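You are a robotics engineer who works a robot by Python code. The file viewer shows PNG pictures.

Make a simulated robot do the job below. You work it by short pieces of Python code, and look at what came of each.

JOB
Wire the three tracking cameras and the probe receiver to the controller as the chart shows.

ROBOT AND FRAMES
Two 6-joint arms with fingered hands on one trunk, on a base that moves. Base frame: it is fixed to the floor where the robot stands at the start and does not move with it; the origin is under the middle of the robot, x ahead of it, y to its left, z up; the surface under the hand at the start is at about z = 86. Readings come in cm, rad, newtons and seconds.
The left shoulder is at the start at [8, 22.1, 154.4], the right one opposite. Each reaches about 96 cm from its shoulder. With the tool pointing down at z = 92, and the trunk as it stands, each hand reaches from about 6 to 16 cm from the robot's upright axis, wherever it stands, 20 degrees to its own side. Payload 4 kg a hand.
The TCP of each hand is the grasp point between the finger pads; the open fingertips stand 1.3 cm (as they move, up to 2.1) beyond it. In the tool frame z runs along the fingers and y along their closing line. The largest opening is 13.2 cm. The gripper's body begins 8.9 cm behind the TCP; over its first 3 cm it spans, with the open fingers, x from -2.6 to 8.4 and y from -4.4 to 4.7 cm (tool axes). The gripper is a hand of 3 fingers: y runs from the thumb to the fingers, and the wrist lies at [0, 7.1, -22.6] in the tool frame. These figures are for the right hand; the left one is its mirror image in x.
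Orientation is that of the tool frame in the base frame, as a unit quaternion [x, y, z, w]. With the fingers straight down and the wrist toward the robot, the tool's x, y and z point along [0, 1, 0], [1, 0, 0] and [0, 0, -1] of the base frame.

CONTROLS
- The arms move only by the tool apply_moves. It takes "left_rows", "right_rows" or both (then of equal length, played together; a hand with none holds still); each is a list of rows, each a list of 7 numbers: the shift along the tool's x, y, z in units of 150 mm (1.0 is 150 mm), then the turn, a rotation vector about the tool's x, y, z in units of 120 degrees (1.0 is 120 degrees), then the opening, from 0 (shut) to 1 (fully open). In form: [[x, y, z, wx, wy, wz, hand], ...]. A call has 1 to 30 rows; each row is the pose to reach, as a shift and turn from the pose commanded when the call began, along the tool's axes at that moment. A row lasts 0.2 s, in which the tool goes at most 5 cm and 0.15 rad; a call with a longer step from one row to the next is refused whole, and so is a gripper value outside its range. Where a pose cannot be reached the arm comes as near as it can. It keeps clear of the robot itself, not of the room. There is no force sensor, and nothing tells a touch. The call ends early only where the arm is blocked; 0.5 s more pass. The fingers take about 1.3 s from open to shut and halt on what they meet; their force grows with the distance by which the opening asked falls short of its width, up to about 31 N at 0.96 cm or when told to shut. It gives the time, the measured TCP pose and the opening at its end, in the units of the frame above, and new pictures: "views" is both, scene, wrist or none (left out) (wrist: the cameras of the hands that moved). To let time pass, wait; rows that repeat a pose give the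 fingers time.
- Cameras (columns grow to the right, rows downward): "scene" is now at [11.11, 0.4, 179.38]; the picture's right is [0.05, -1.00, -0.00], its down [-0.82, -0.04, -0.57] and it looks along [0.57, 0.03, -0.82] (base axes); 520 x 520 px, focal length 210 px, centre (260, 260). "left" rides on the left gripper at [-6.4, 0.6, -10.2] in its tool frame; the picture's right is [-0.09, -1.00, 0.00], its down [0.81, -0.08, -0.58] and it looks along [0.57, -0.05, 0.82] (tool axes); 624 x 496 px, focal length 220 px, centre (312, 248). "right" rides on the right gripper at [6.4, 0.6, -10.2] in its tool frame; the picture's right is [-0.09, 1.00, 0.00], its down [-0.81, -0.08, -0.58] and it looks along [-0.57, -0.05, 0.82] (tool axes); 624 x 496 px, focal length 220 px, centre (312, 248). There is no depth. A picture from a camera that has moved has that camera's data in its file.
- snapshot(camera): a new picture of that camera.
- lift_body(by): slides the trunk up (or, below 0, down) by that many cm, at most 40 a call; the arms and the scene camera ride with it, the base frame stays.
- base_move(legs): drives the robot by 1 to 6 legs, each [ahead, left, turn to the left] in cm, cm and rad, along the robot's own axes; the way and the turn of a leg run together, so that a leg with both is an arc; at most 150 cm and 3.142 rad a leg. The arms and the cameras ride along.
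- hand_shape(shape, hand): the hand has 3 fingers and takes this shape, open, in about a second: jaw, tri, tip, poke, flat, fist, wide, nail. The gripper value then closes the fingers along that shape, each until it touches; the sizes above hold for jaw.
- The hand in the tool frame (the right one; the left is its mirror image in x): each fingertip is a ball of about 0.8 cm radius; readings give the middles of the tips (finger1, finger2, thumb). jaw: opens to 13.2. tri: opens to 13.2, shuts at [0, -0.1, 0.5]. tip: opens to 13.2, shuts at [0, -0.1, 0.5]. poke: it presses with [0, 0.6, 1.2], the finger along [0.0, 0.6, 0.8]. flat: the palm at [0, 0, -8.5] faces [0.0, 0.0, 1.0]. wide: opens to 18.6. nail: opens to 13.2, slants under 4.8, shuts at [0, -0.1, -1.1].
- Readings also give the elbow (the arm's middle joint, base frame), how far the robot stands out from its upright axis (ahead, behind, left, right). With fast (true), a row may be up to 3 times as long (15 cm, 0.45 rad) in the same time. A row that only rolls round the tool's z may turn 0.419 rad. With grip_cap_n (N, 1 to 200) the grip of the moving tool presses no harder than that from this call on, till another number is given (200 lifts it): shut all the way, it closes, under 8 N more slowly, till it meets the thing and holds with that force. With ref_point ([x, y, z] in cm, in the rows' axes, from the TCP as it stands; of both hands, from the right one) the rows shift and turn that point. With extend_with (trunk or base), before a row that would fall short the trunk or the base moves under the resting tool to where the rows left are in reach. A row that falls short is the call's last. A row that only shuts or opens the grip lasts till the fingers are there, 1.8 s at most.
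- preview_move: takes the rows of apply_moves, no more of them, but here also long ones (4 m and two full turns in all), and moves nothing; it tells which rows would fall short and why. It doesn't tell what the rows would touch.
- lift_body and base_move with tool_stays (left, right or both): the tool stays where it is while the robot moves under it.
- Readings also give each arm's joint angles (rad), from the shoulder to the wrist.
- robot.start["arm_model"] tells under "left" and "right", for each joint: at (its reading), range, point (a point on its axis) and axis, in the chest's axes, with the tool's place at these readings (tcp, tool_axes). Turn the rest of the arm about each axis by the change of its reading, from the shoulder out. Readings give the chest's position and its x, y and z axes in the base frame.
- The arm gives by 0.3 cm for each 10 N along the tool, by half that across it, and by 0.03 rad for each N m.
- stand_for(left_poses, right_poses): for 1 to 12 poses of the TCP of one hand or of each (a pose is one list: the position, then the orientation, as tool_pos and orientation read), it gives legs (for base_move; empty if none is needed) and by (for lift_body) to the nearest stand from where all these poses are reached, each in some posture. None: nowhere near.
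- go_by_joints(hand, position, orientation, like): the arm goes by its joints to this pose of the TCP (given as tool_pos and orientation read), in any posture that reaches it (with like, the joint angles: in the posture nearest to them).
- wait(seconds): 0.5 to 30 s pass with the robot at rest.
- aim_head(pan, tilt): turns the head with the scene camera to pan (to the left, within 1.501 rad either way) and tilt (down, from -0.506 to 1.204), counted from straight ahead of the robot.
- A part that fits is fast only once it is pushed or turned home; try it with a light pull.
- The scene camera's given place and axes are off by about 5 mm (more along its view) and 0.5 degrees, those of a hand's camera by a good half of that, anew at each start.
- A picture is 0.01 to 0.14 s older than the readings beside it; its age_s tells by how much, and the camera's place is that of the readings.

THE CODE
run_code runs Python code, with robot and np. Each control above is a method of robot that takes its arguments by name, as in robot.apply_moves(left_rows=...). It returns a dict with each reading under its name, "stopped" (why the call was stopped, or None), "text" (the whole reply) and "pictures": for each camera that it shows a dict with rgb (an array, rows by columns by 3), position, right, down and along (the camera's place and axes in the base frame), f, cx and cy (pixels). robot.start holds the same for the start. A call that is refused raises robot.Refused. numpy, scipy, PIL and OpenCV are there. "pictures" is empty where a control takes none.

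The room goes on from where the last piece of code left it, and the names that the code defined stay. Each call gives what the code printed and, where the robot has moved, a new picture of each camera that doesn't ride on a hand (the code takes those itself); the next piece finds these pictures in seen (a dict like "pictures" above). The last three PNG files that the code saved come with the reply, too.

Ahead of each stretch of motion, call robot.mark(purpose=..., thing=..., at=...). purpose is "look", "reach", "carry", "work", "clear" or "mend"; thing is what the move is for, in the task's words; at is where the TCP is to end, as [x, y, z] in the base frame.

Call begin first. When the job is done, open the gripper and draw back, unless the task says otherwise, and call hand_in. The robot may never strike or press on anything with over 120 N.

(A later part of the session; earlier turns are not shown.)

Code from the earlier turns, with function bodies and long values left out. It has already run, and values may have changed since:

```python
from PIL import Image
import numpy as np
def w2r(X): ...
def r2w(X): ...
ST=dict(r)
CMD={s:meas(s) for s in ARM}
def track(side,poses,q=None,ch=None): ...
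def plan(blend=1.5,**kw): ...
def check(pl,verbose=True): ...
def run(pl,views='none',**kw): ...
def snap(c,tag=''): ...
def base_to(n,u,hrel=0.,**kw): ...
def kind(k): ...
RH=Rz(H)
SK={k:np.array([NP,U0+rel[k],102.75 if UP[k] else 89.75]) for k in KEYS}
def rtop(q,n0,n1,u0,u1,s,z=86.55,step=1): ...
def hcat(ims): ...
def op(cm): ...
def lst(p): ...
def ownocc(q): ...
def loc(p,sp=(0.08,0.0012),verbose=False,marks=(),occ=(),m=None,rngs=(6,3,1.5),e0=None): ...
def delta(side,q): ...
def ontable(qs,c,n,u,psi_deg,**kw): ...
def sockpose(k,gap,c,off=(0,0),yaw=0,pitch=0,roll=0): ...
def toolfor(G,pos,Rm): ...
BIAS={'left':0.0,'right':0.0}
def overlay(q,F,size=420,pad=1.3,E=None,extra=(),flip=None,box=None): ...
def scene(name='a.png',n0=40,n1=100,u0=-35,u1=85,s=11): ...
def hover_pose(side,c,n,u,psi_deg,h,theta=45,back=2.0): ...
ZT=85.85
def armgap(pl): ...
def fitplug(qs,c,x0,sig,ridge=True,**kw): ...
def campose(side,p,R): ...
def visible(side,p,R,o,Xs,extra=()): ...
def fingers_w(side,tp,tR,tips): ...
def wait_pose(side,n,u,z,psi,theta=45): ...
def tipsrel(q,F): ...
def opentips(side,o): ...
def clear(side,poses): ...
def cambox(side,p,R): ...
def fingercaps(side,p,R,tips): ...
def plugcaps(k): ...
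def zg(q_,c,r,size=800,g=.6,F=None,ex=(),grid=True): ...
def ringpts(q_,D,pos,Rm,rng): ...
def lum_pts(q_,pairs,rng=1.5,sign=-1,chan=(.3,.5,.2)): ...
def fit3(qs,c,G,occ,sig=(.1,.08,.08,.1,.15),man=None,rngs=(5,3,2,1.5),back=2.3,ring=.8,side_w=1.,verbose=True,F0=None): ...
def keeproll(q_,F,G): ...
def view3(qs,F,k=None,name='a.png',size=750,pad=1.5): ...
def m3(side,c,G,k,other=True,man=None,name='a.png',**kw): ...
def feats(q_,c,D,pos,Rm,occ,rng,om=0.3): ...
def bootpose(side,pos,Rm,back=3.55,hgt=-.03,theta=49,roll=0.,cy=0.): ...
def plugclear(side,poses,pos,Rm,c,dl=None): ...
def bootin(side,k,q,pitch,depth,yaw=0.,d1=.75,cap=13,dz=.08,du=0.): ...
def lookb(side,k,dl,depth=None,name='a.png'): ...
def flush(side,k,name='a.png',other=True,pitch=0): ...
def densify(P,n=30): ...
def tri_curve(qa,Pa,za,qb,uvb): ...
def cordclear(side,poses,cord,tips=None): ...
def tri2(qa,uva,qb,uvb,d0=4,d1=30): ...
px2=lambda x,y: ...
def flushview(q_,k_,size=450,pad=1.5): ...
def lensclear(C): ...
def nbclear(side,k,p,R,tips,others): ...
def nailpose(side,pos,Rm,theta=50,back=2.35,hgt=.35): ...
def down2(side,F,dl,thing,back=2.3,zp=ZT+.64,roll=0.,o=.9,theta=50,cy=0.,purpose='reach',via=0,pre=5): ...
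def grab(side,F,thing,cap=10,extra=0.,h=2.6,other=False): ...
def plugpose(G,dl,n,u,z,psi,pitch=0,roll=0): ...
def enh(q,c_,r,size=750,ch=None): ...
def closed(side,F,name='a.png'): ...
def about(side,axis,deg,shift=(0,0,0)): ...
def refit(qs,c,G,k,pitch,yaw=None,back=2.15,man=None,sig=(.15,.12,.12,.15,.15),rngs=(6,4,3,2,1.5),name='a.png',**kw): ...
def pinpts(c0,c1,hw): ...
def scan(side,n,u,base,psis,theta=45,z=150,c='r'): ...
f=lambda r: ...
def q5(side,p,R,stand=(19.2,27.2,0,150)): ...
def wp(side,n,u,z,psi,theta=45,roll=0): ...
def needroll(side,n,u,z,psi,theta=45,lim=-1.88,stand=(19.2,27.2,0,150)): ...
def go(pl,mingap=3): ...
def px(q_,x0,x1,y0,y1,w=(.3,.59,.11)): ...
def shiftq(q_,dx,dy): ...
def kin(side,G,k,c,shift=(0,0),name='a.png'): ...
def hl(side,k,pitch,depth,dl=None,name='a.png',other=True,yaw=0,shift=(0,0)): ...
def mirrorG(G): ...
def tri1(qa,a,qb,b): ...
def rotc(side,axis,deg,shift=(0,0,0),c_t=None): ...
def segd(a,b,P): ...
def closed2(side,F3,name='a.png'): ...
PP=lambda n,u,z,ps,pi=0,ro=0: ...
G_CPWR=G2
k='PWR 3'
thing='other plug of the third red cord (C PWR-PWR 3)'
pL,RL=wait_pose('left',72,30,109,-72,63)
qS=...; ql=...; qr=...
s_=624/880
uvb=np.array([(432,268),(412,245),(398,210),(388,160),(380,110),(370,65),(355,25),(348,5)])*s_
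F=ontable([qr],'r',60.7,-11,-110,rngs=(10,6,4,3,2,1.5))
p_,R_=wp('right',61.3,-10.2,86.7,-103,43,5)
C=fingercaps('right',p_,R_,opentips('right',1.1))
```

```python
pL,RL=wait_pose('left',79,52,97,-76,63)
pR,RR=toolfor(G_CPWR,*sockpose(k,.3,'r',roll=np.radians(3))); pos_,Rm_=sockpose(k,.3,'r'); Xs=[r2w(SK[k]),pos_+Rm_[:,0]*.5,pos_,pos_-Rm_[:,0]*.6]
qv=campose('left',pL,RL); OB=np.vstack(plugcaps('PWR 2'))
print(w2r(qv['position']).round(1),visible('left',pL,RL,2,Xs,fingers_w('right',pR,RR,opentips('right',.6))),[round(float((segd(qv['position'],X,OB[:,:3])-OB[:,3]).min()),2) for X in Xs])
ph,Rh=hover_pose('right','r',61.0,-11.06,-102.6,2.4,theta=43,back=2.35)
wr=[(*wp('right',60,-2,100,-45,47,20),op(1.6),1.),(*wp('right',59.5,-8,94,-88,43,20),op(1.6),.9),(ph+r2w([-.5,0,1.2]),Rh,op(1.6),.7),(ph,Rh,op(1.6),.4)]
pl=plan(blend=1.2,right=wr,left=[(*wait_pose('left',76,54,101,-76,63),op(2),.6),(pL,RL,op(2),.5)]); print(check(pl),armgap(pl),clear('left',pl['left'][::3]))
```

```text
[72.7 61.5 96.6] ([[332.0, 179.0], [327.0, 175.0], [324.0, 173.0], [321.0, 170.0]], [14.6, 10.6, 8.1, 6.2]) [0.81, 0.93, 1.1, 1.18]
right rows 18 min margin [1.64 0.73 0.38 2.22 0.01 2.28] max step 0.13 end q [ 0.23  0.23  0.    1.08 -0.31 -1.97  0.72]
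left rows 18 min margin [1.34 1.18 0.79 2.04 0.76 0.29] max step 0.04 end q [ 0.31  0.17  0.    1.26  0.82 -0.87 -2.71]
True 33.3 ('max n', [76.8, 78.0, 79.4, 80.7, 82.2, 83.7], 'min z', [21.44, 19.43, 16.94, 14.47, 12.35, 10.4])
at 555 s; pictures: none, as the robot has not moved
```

```python
ph,Rh=wp('right',61.25,-10.25,89.2,-102.6,44,15)
wr=[(*wp('right',60,-3,99,-42,47,22),op(1.6),1.),(*wp('right',59.5,-9,93,-85,44,26),op(1.6),.9),(*wp('right',60.6,-10.1,90.3,-101,44,20),op(1.6),.7),(ph,Rh,op(1.6),.4)]
pl=plan(blend=1.2,right=wr,left=[(*wait_pose('left',76,54,101,-76,63),op(2),.6),(pL,RL,op(2),.5)])
print(np.round([q_[5] for q_ in track('right',pl['right'])],2),clear('right',pl['right'][-3:]))
robot.mark(purpose='reach',thing=thing,at=lst(ph))
if go(pl):
    q=loc(snap('right'),sp=(.15,.002),verbose=True); dlR=delta('right',q)
    F=ontable([q],'r',61.0,-11.06,-108.6,rngs=(10,6,4,3,2,1.5)); print(tipsrel(q,F).round(2).tolist(),w2r(dlR[0]).round(2))
    ql=loc(snap('left'),sp=(.15,.002),verbose=True)
    hcat([Image.fromarray(q['rgb']).resize((880,700)),overlay(q,F,700,pad=2.2,E=F['E'][0])]).save('a.png'); Image.fromarray(ql['rgb']).resize((1248,992)).save('b.png')
```

```text
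[-1.55 -1.54 -1.52 -1.51 -1.5  -1.51 -1.54 -1.57 -1.59 -1.61 -1.63 -1.66 -1.7  -1.73 -1.76 -1.79 -1.8 ] ('max n', [65.4, 66.0, 66.3], 'min z', [2.61, 2.15, 1.89])
right rows 17 min margin [1.64 0.73 0.39 2.23 0.21 2.21] max step 0.12 end q [ 0.22  0.07  0.    1.32 -0.31 -1.8   0.79]
left rows 17 min margin [1.34 1.18 0.79 2.04 0.76 0.29] max step 0.04 end q [ 0.31  0.17  0.    1.26  0.82 -0.87 -2.71]
arm gap 33.2
right t 559.2 rig [ 60.74 -11.56  88.73] err [-0.07 -0.48 -0.22] rot [ 0.06 -0.01 -0.1 ] open 1.57
left t 559.2 rig [79.65 50.88 97.05] err [ 0.13 -0.31 -0.08] rot [-0.16  0.23  0.22] open 1.95
loc right 417 0 pts 0 e [0. 0. 0.] [0. 0. 0.] sd [0.15 0.15 0.15] bias 0.0 rms 0.0
r mid [ 60.91 -11.03  86.43] ypr [-109.6   -0.1   -0. ] sd [0.01 0.02 0.01] [0.2 0.2 0.1] n [141] rms 0.23 bias [-0.1  -0.17] bw 0.75
[[-1.88, 1.86, 3.2], [-0.21, 0.66, 4.34], [-1.96, -1.48, 2.03]] [ 0.03 -0.51 -0.16]
loc left 418 6 pts 286 e [ 0.05  0.01 -0.14] [-0.06  0.03  0.  ] sd [0.014 0.008 0.019] bias -0.01 rms 0.09
at 559 s; pictures: scene, a.png, b.png
```

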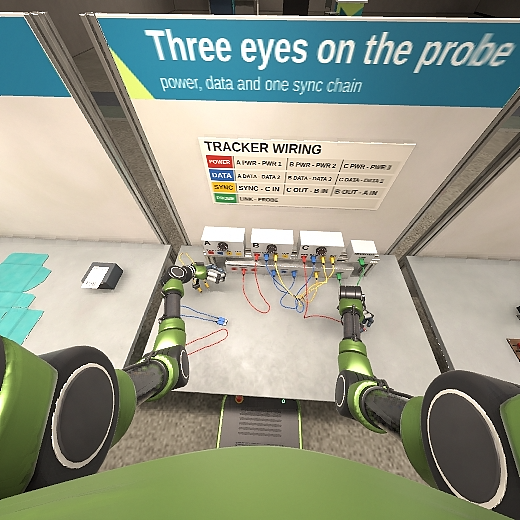

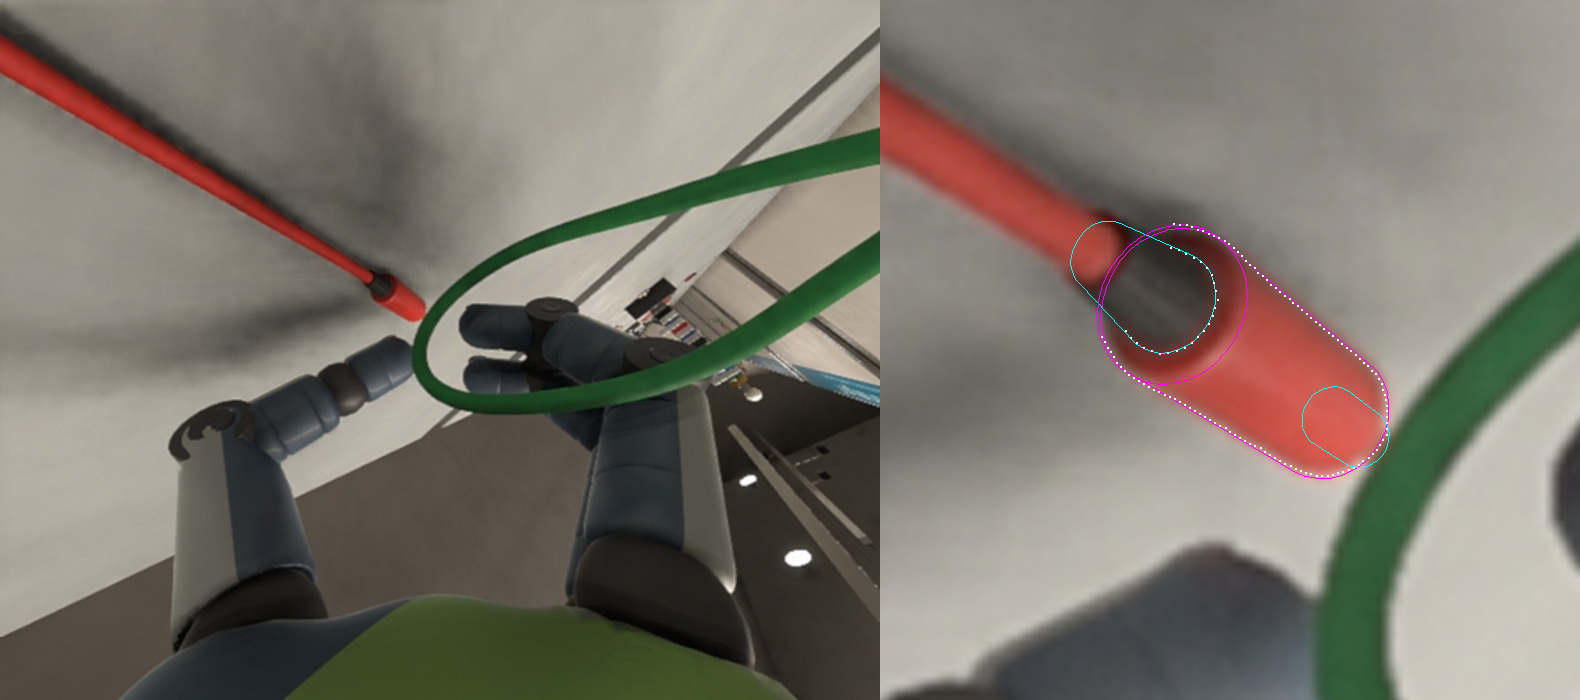

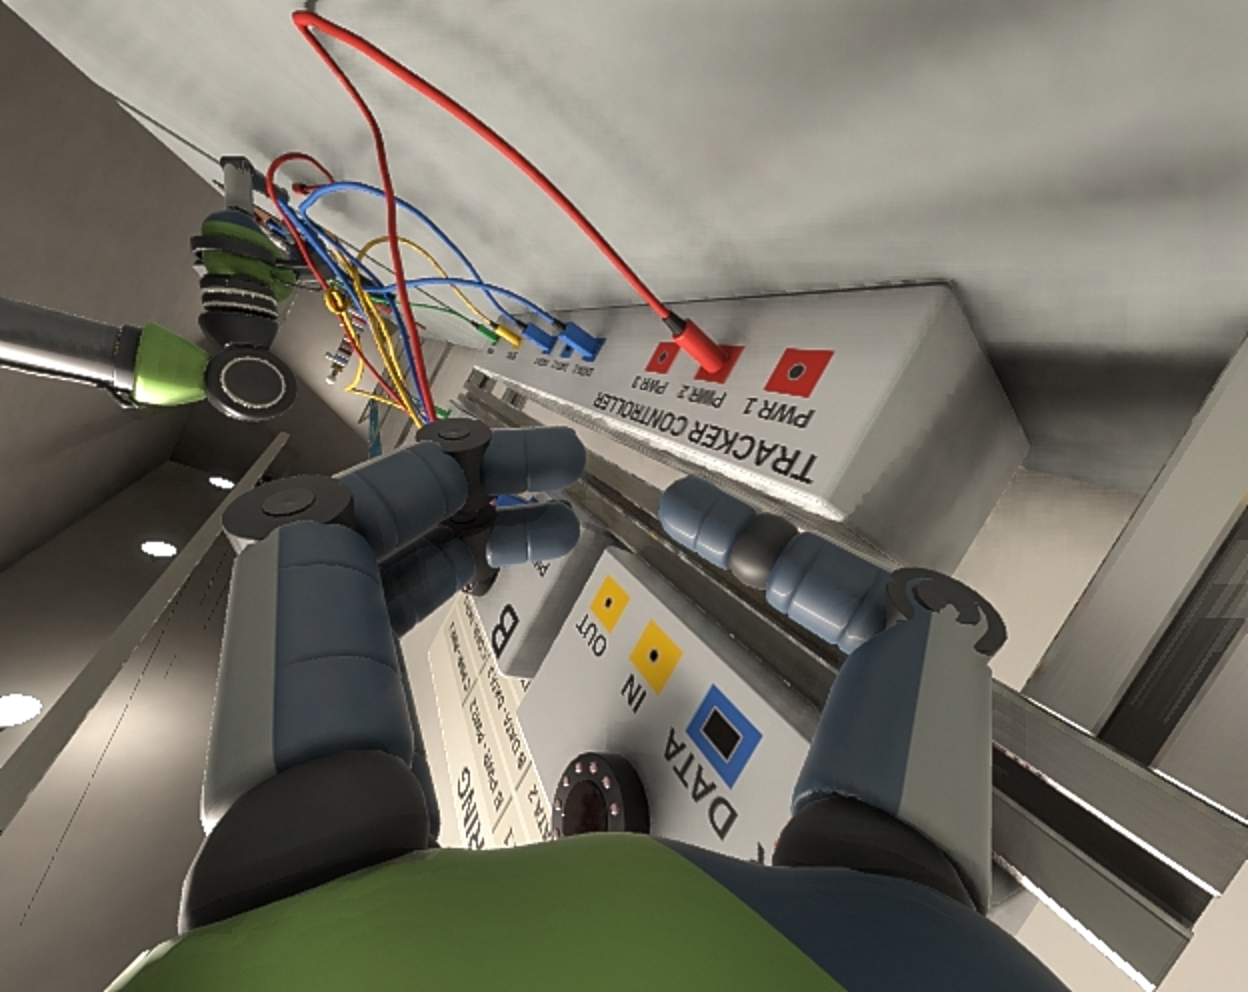

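```python
q1,F1=down2('right',F,dlR,thing,back=2.25,zp=ZT+.7,o=1.1,theta=43,pre=-6,roll=-4,cy=.05)
Image.fromarray(q1['rgb']).resize((1248,992)).save('b.png')
```

```text
right t 561.7 rig [ 60.56 -11.04  86.49] err [-0.05 -0.49  0.02] rot [-0.08  0.14  0.05] open 1.21
r mid [ 61.11 -10.62  86.43] ypr [-109.3    0.    -0. ] sd [0.02 0.04 0.01] [0.4 0.3 0.1] n [88] rms 0.19 bias [-0.1  -0.27] bw 0.72
tips [[1.14, 1.38, -1.08], [-1.23, 1.37, -1.06], [0.07, -1.31, -1.33]] rel plug [[-1.98, 1.34, 0.36], [-0.36, 0.29, 1.73], [-2.12, -1.59, 0.13]] true-cmd [ 0.02 -0.3  -0.09] was [ 0.03 -0.51 -0.16]
at 562 s; pictures: scene, a.png, b.png
```

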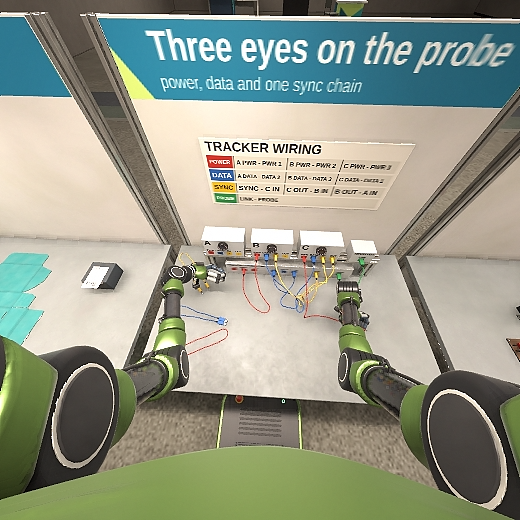

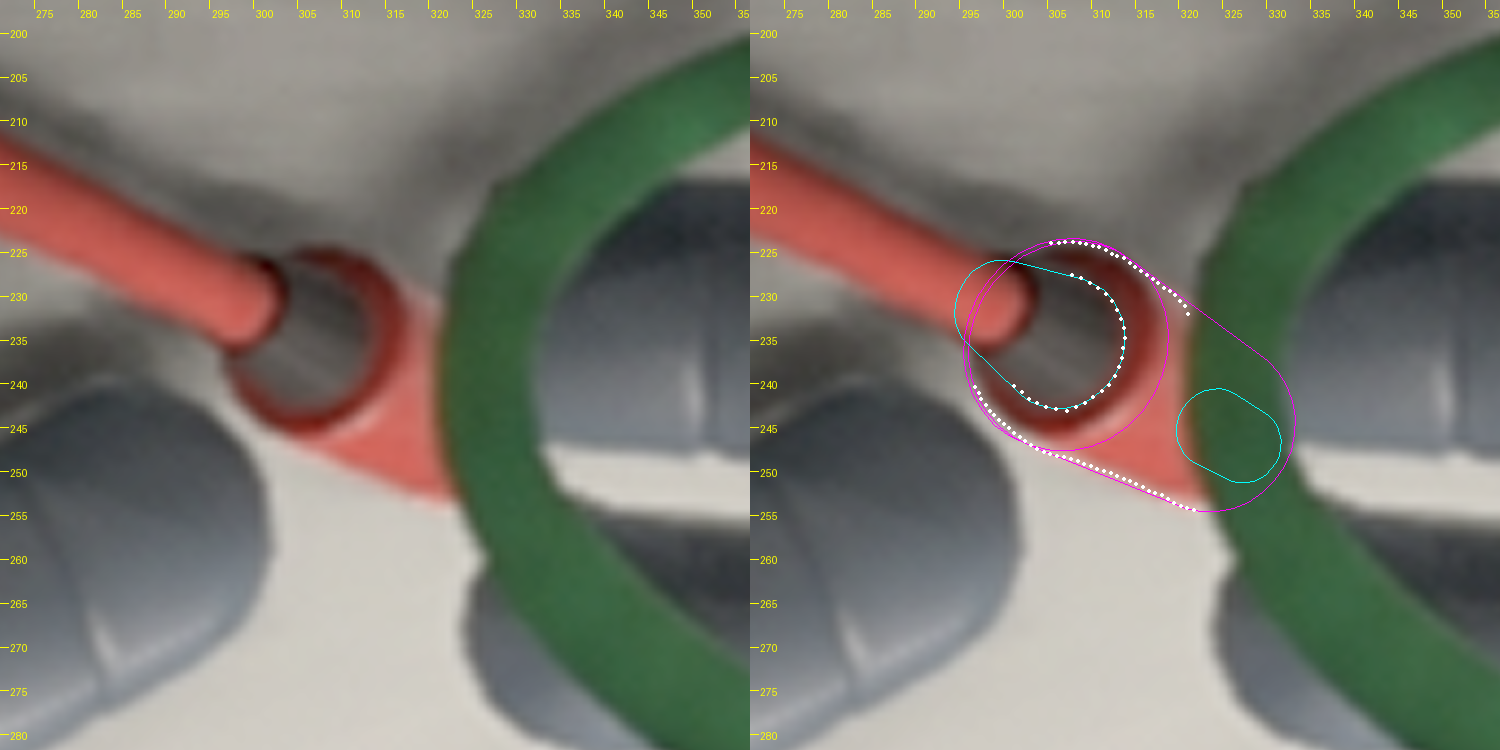

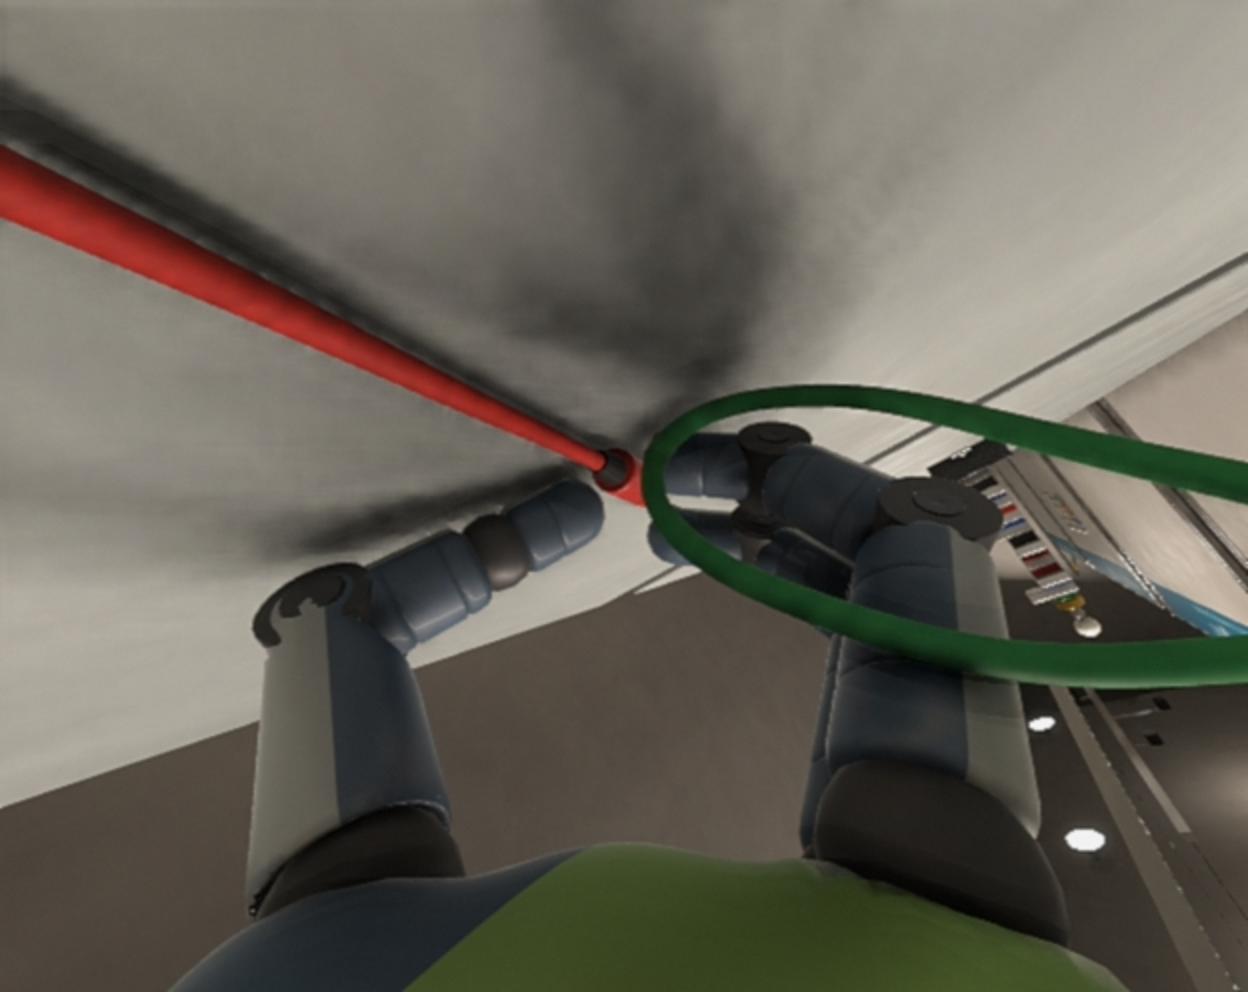

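```python
print(BIAS)
F1b=fitplug([q1],'r',F1['x'],[.4,.4,.25,.1,.01,.001],occ=[ownocc(q1)],sb=.04,rngs=(3,2,1.5),ridge=False); print(tipsrel(q1,F1b).round(2).tolist())
F2b=fitplug([q,q1],'r',F1['x'],[.4,.4,.25,.1,.01,.001],occ=[ownocc(q),ownocc(q1)],sb=.1,rngs=(6,3,2,1.5),ridge=False); print(tipsrel(q1,F2b).round(2).tolist())
```

```text
{'left': -0.1, 'right': 0.0}
r mid [ 60.97 -10.84  86.33] ypr [-109.2    0.     0. ] sd [0.04 0.06 0.03] [0.6 0.5 0.1] n [88] rms 0.2 bias [-0.1 -0. ] bw 0.74
[[-2.23, 1.4, 0.45], [-0.6, 0.35, 1.82], [-2.37, -1.53, 0.23]]
r mid [ 60.79 -11.22  86.27] ypr [-109.2    0.6   -0. ] sd [0.01 0.02 0.01] [0.2 0.3 0.1] n [140, 84] rms 0.47 bias [-0.1   0.09] bw 0.76
[[-2.65, 1.45, 0.53], [-1.01, 0.4, 1.89], [-2.79, -1.48, 0.31]]
at 562 s; pictures: none, as the robot has not moved
```

```python
p0,R0=CMD['right']; p1=p0+F1b['R'][:,1]*.06+F1b['R'][:,0]*.03+[0,0,-.25]
robot.mark(purpose='reach',thing=thing,at=lst(p1))
run({'right':[(p1,R0,op(1.1)),(p1,R0,op(1.1)),(p1,R0,0.)]},grip_cap_n=5)
qc,Fc,G=closed('right',F1b)
```

```text
right t 563.2 rig [ 60.63 -11.03  86.32] err [-0.02 -0.43  0.1 ] rot [-0.02  0.33  0.1 ] open 0.25
r mid [ 61.04 -11.06  86.36] ypr [-111.6   -2.7   -0. ] sd [0.04 0.07 0.03] [1.  1.1 0.1] n [54] rms 0.18 bias [-0.1  -0.01] bw 0.74
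closed [[1.28, 1.21, -1.1], [-1.2, 0.33, -1.07], [-0.04, -0.94, -1.3]] [[-2.53, 1.31, 0.31], [-1.05, -0.51, 1.5], [-2.21, -1.24, 0.4]] [ 2.33 -0.24 -0.27] yaw,pitch,roll [-8.3 -0.3 -3.4] true-cmd [ 0.1  -0.42  0.22]
at 563 s; pictures: scene, a.png
```

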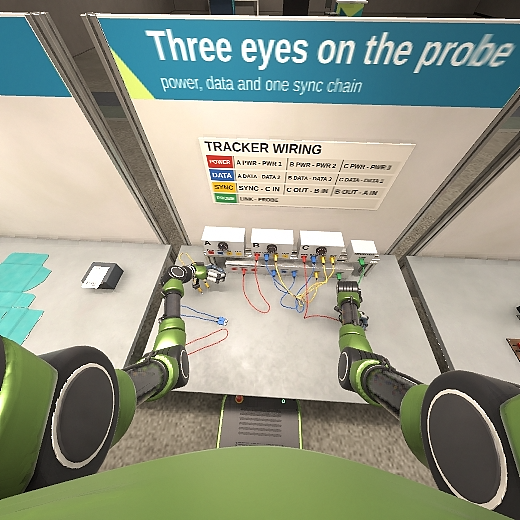

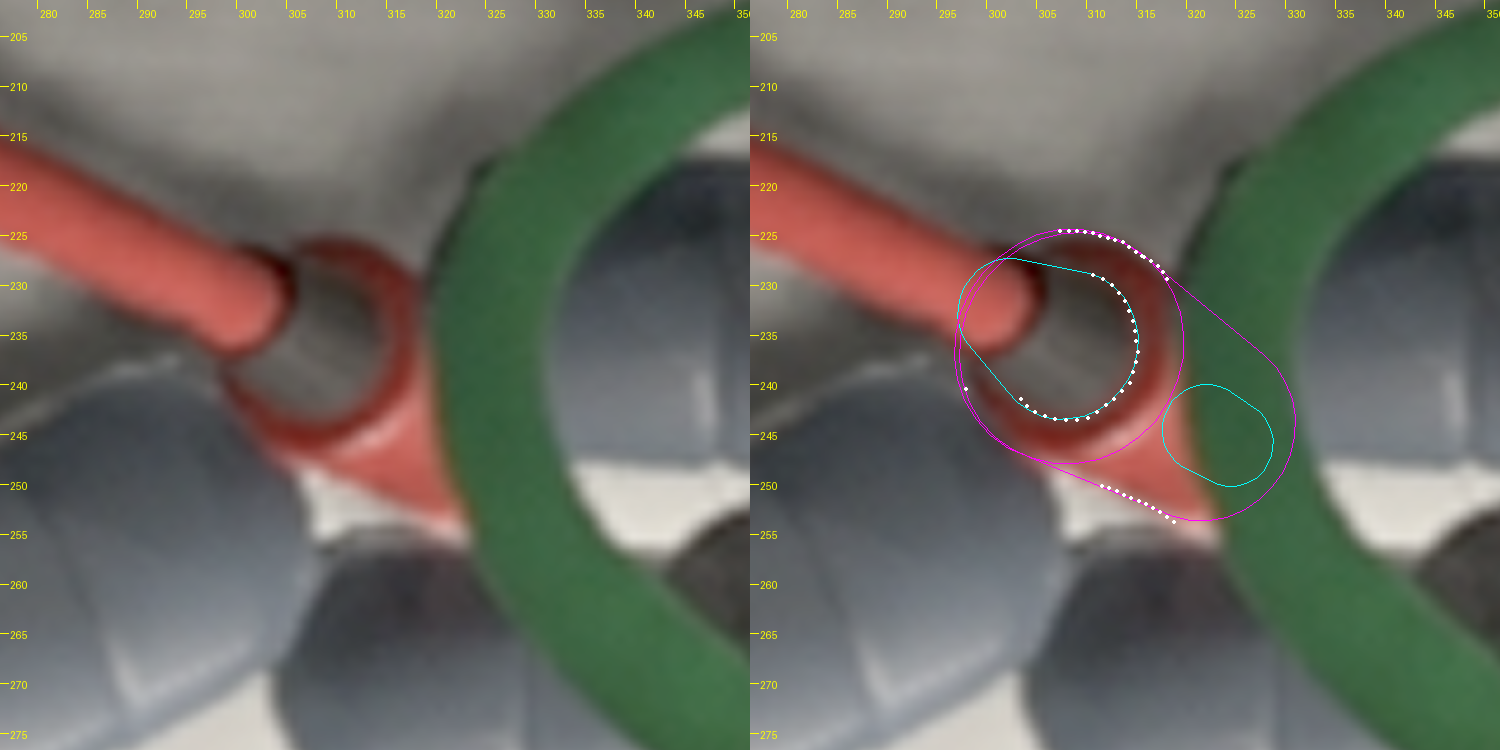

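```python
p0,R0=CMD['right']; dl0=(r2w([.05,-.1,-.1]),np.eye(3)); tips=np.array(ST['right_fingertips'])
PV=lambda n,u,z,ps,pi=0,ro=0: plugpose(G,dl0,n+2.35*np.cos(np.radians(ps)),u+2.35*np.sin(np.radians(ps)),z,ps,pi,ro)
ae=PV(67.3,37.1,ZT+2.6,8)
wr=[(p0+r2w([-.2,0,1.3]),R0,0.,.35),(*PV(57.5,-10,89.3,-100,0,14),0.,.8),(*PV(55,-6,90.5,-65,0,16),0.,1.),(*PV(54,6,91,-25,0,8),0.,1.),(*PV(56,24,91,0,0,2),0.,1.),(*PV(62,35,90,8),0.,.9),(*ae,0.,.5)]
pl=plan(blend=1.6,right=wr); print(check(pl),armgap(pl),clear('right',pl['right'][::2]))
print([round(float((cambox('right',p,R)@RH)[:,2].min()-ZT),1) for p,R,o in pl['right'][::2]])
print([(cambox('right',p,R)@RH).mean(0).round(0).tolist() for p,R,o in pl['right'][::2]])
```

```text
right rows 26 min margin [0.96 0.59 0.67 2.16 0.12 2.22] max step 0.18 end q [-0.84  0.09  0.    1.26 -0.7  -1.42 -0.1 ]
True 11.6 ('max n', [66.5, 64.2, 61.2, 59.4, 57.9, 57.1, 56.9, 56.8, 57.6, 58.5, 61.8, 65.4, 68.9], 'min z', [0.14, 1.79, 2.65, 3.14, 3.61, 3.96, 4.3, 4.52, 4.57, 4.55, 3.99, 3.24, 2.21])
[3.0, 4.5, 5.3, 5.9, 6.3, 6.4, 6.6, 6.9, 6.8, 6.8, 6.3, 5.5, 4.5]
[[68.0, -0.0, 90.0], [65.0, 1.0, 92.0], [60.0, 2.0, 93.0], [56.0, 4.0, 93.0], [52.0, 5.0, 94.0], [49.0, 8.0, 94.0], [46.0, 11.0, 94.0], [44.0, 14.0, 94.0], [44.0, 20.0, 94.0], [45.0, 26.0, 94.0], [48.0, 32.0, 93.0], [51.0, 36.0, 92.0], [55.0, 38.0, 91.0]]
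at 563 s; pictures: none, as the robot has not moved
```

```python
robot.mark(purpose='carry',thing=thing+' toward PWR 3',at=lst(ae[0]))
run(pl,grip_cap_n=8)
F2,G2,dl2,qs=m3('right','r',G,None,other=False,sig=(.2,.12,.15,.15,.2))
q=qs[0]; print('pivot',w2r(F2['pos']-F2['R'][:,0]*2.35)-[0,0,ZT]); ql=loc(snap('left'),sp=(.15,.002))
hcat([Image.fromarray(q['rgb']).resize((880,700)),Image.fromarray(ql['rgb']).resize((880,700))]).save('b.png')
```

```text
right t 568.9 rig [68.08 36.76 88.58] err [-0.16 -0.3  -0.06] rot [ 0.13 -0.11  0.01] open 0.01
pivot shift [-0.64  0.11  0.07] yaw,pitch [3.9 4.1] tip sd [0.141 0.028 0.035] n [56] rms 0.64
front face from pinch [ 1.72 -0.1  -0.04] yaw,pitch,roll [-12.1   3.9  -3.3] tips rel [[-1.87, 1.17, 0.23], [-0.4, -0.75, 1.25], [-1.47, -1.21, 0.3]]
true-cmd [-0.21 -0.4  -0.06] tips [[1.21, 1.27, -1.03], [-1.16, 0.14, -1.13], [0.01, -0.77, -1.29]]
pivot [66.408 36.912  2.704]
at 569 s; pictures: scene, a.png, b.png
```

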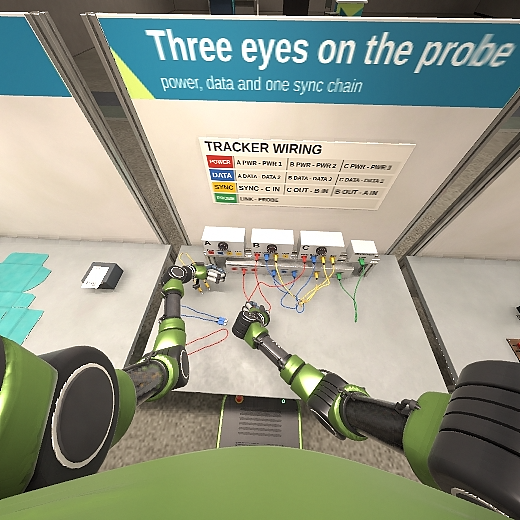

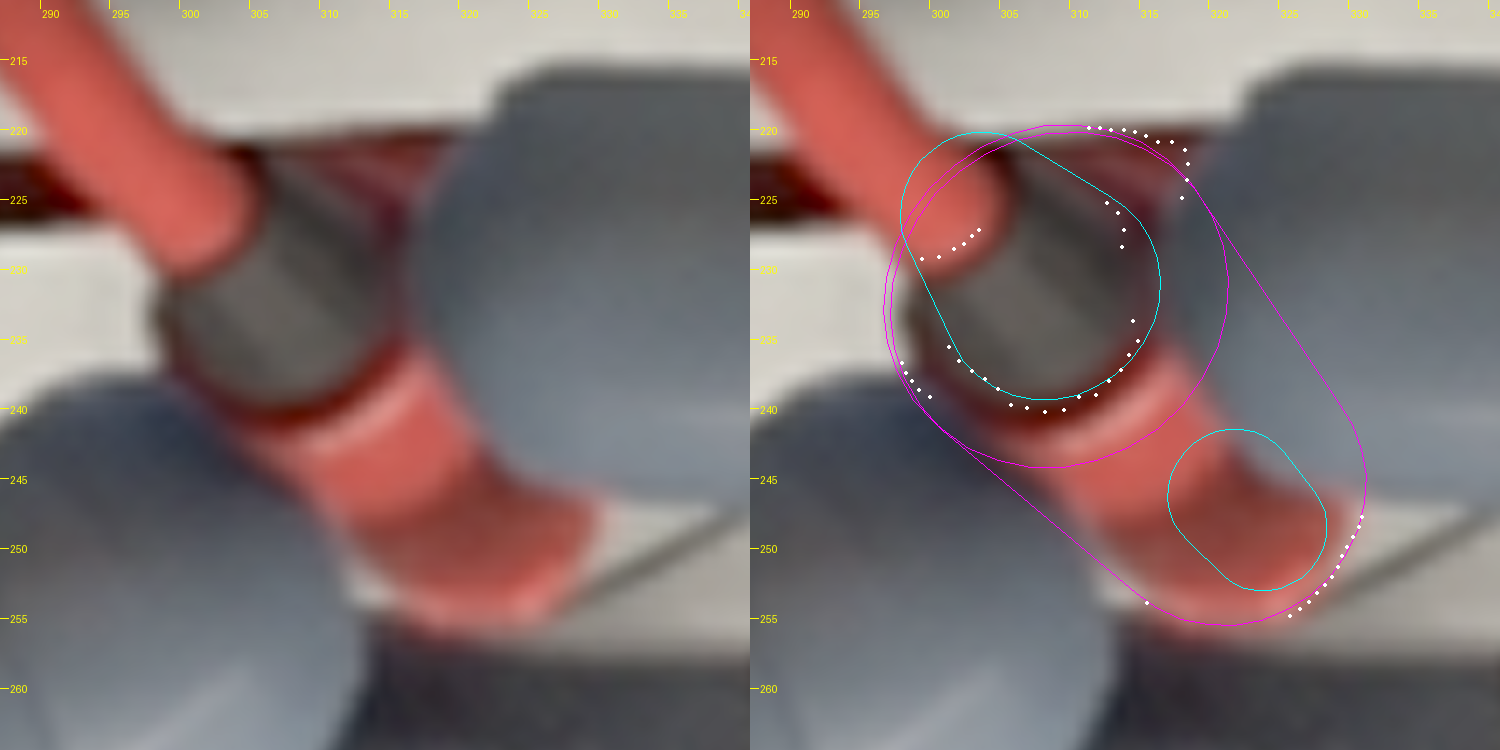

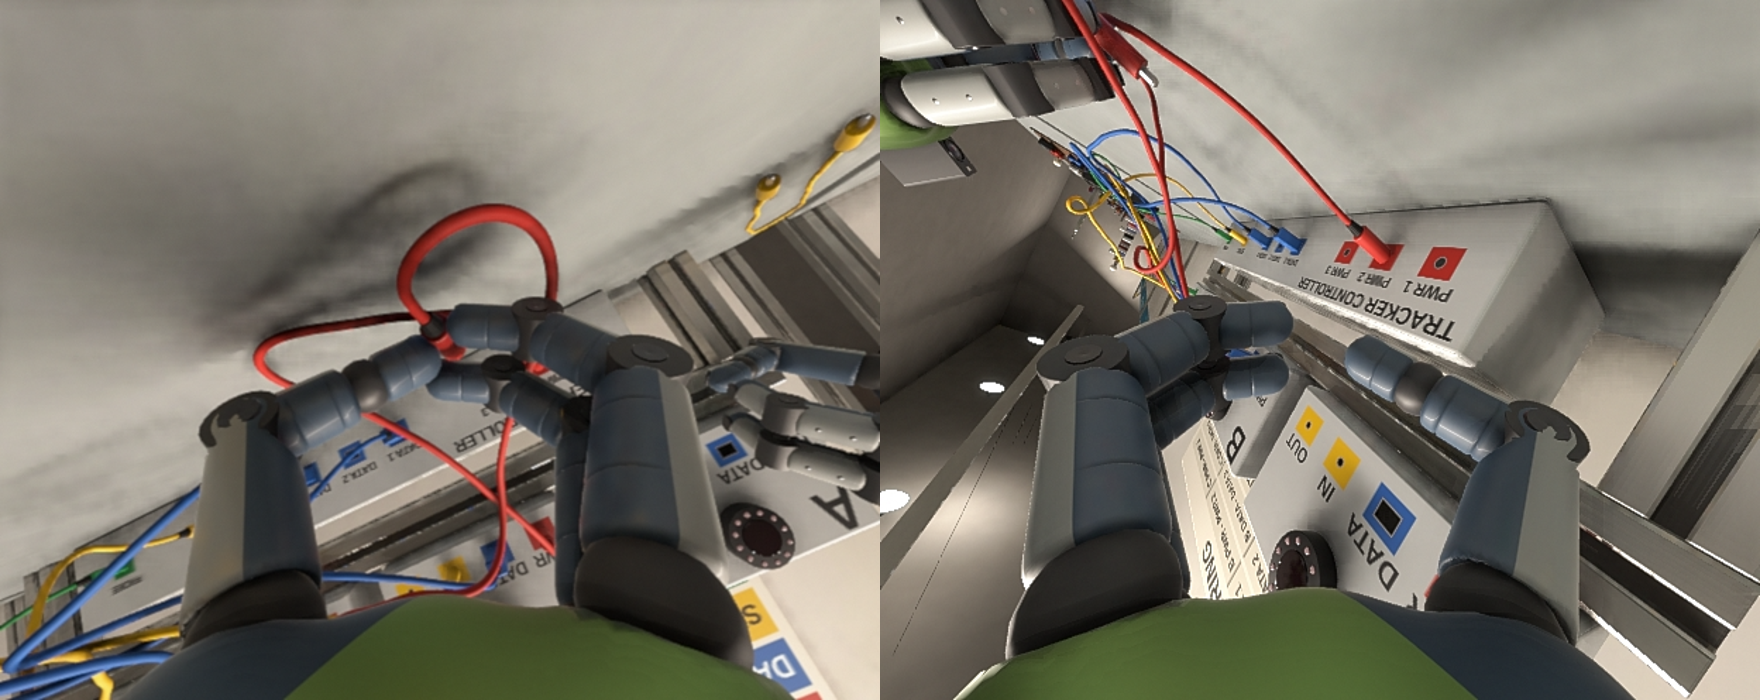

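```python
qS=scene('c.png',52,98,0,56,20)
zg(ql,(185,110),115,1100).save('a.png')
zg(q,(300,300),170,1100).save('b.png')
```

```text
at 569 s; pictures: c.png, a.png, b.png
```

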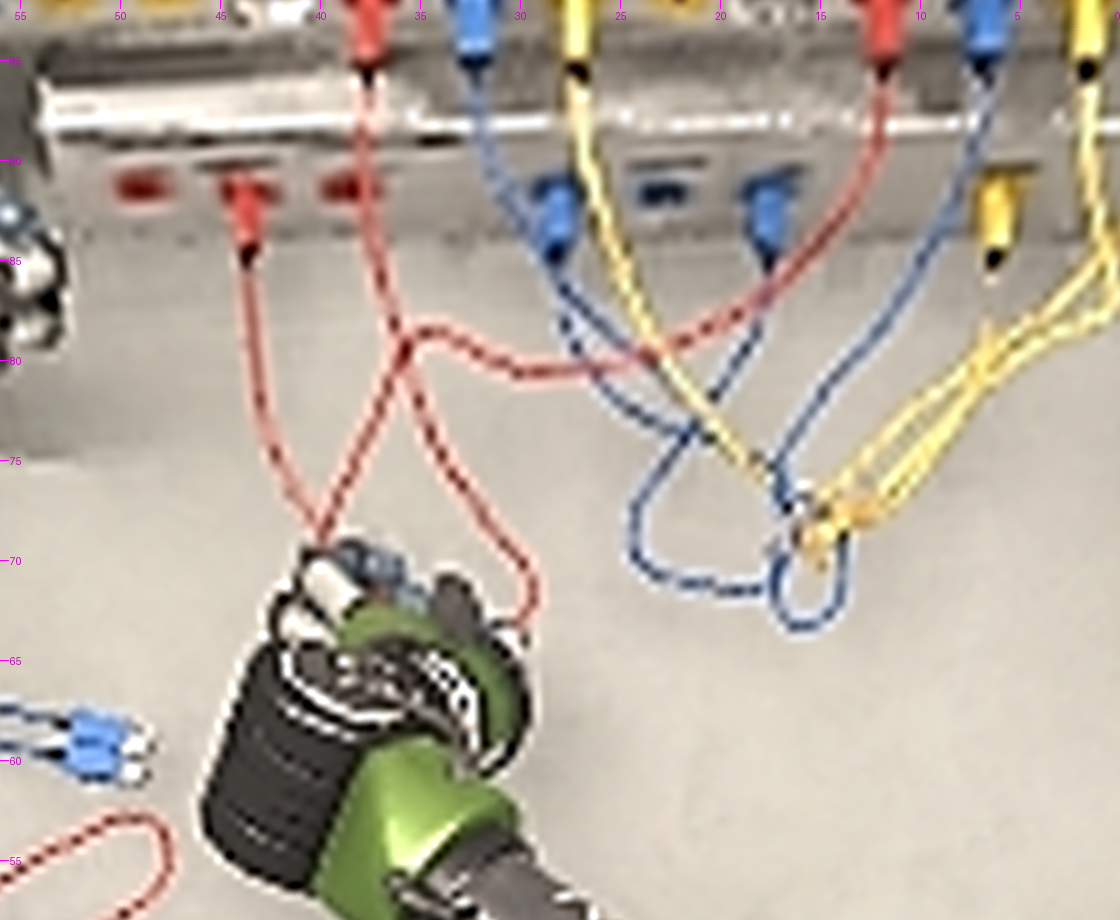

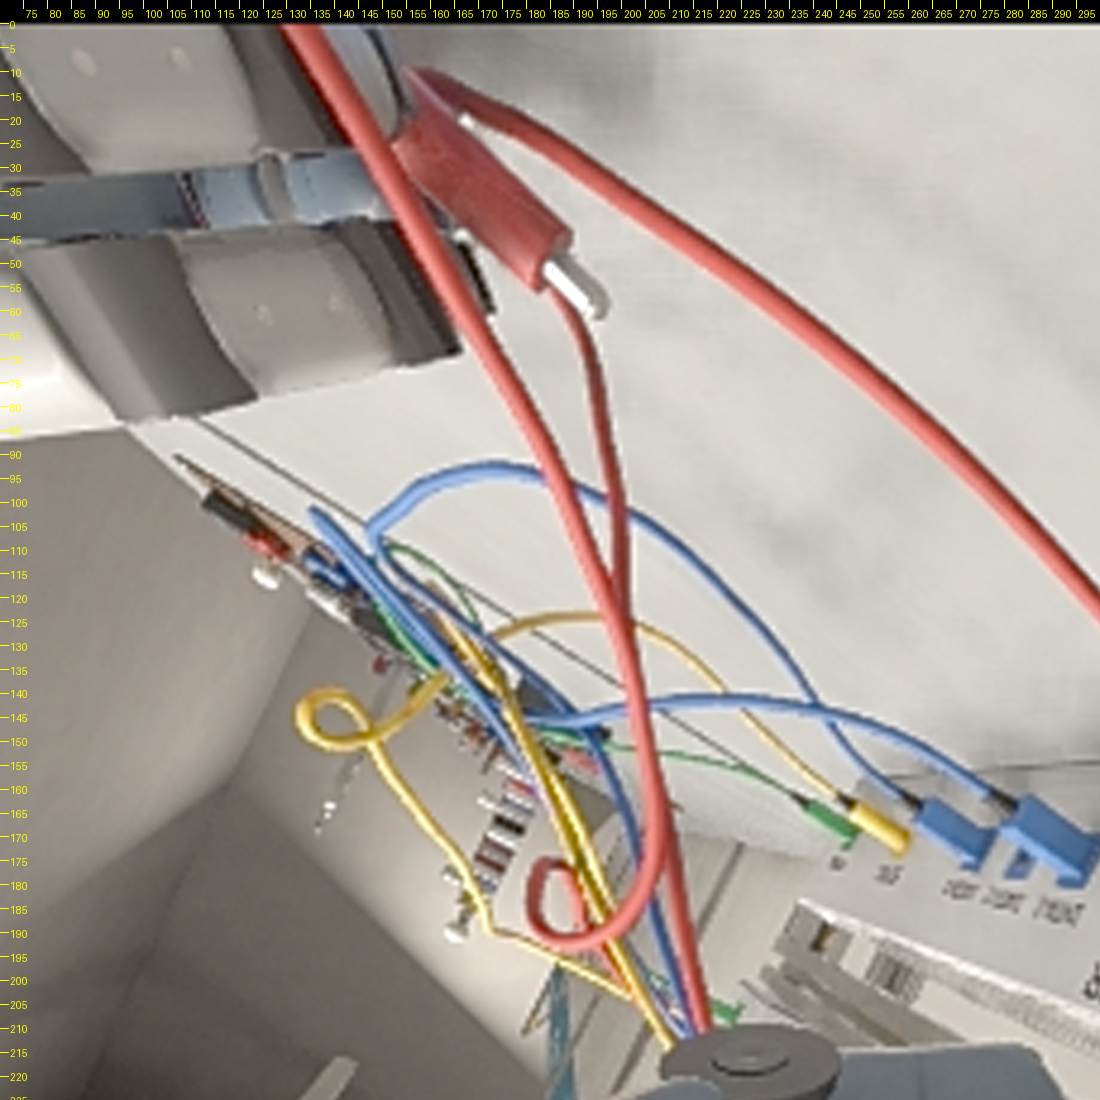

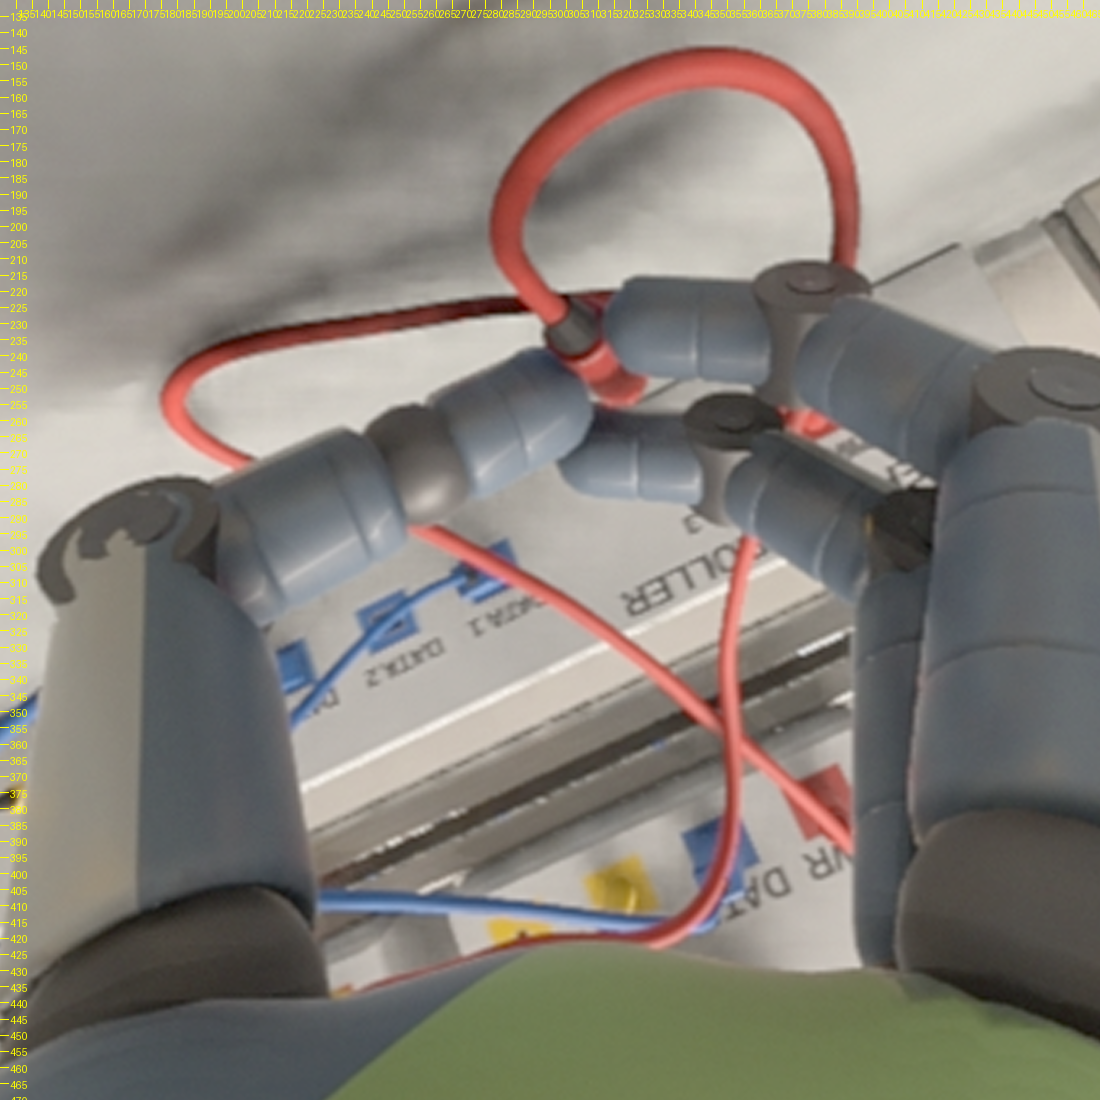

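```python
man=[(1,'nose',pinpts((184.5,50.5),(193.5,59),2.7),.5),(1,'body',[(166,20),(178,33),(188,43.5),(184,53),(170,44),(160,35)],.5)]
F3,G3=refit([q,ql],'r',G,None,4,yaw=6,back=2.35,man=man,sig=(.2,.15,.15,.15,.15),side_w=.0001,ring=.8)
pv=F3['pos']-F3['R'][:,0]*2.35; print('pivot',w2r(pv)-[0,0,ZT])
uvb=np.array([(158,11),(166,13),(175,18),(185,25),(200,36),(225,55),(250,75)])
print(tri2(q,[(200,232),(230,228.5),(260,225.5),(285,224),(313,222)],ql,uvb).round(2))
print(tri2(ql,[(166,13),(175,18),(185,25),(200,36)],q,np.array([(200,232),(230,228.5),(260,225.5),(285,224),(313,222),(340,222),(360,224)]),d1=40).round(2))
print(tri_curve(qS,[(78,42.9),(75,42.3),(72,40.8)],86.4,ql,np.array([(158,11),(166,13),(175,18),(185,25),(200,36),(225,55),(250,75),(275,99),(300,124)])).round(2))
```

```text
pivot shift [ 0.04  0.09 -0.12] yaw,pitch [4.1 5.6] tip sd [0.022 0.027 0.02 ] n [54, 65] rms 0.62
front face from pinch [ 2.35 -0.32 -0.17] yaw,pitch,roll [-11.8   5.5  -3.2] tips rel [[-2.52, 1.25, 0.47], [-1.02, -0.67, 1.45], [-2.12, -1.14, 0.53]]
pivot [67.087 36.883  2.515]
[[65.88 31.96 85.96  3.03]
 [66.35 33.27 86.3   0.29]
 [66.76 34.68 86.72  0.05]
 [66.99 35.88 87.18  0.05]
 [67.32 37.25 87.67  0.06]]
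[[67.68 37.24 87.43  1.68]
 [68.23 37.27 87.28  1.1 ]
 [68.99 37.88 87.41  0.1 ]
 [70.22 39.45 87.89  0.08]]
[[76.69 42.61 88.95  0.56]
 [73.94 42.06 88.6   0.26]
 [71.17 40.63 88.25  0.5 ]]
at 569 s; pictures: a.png
```

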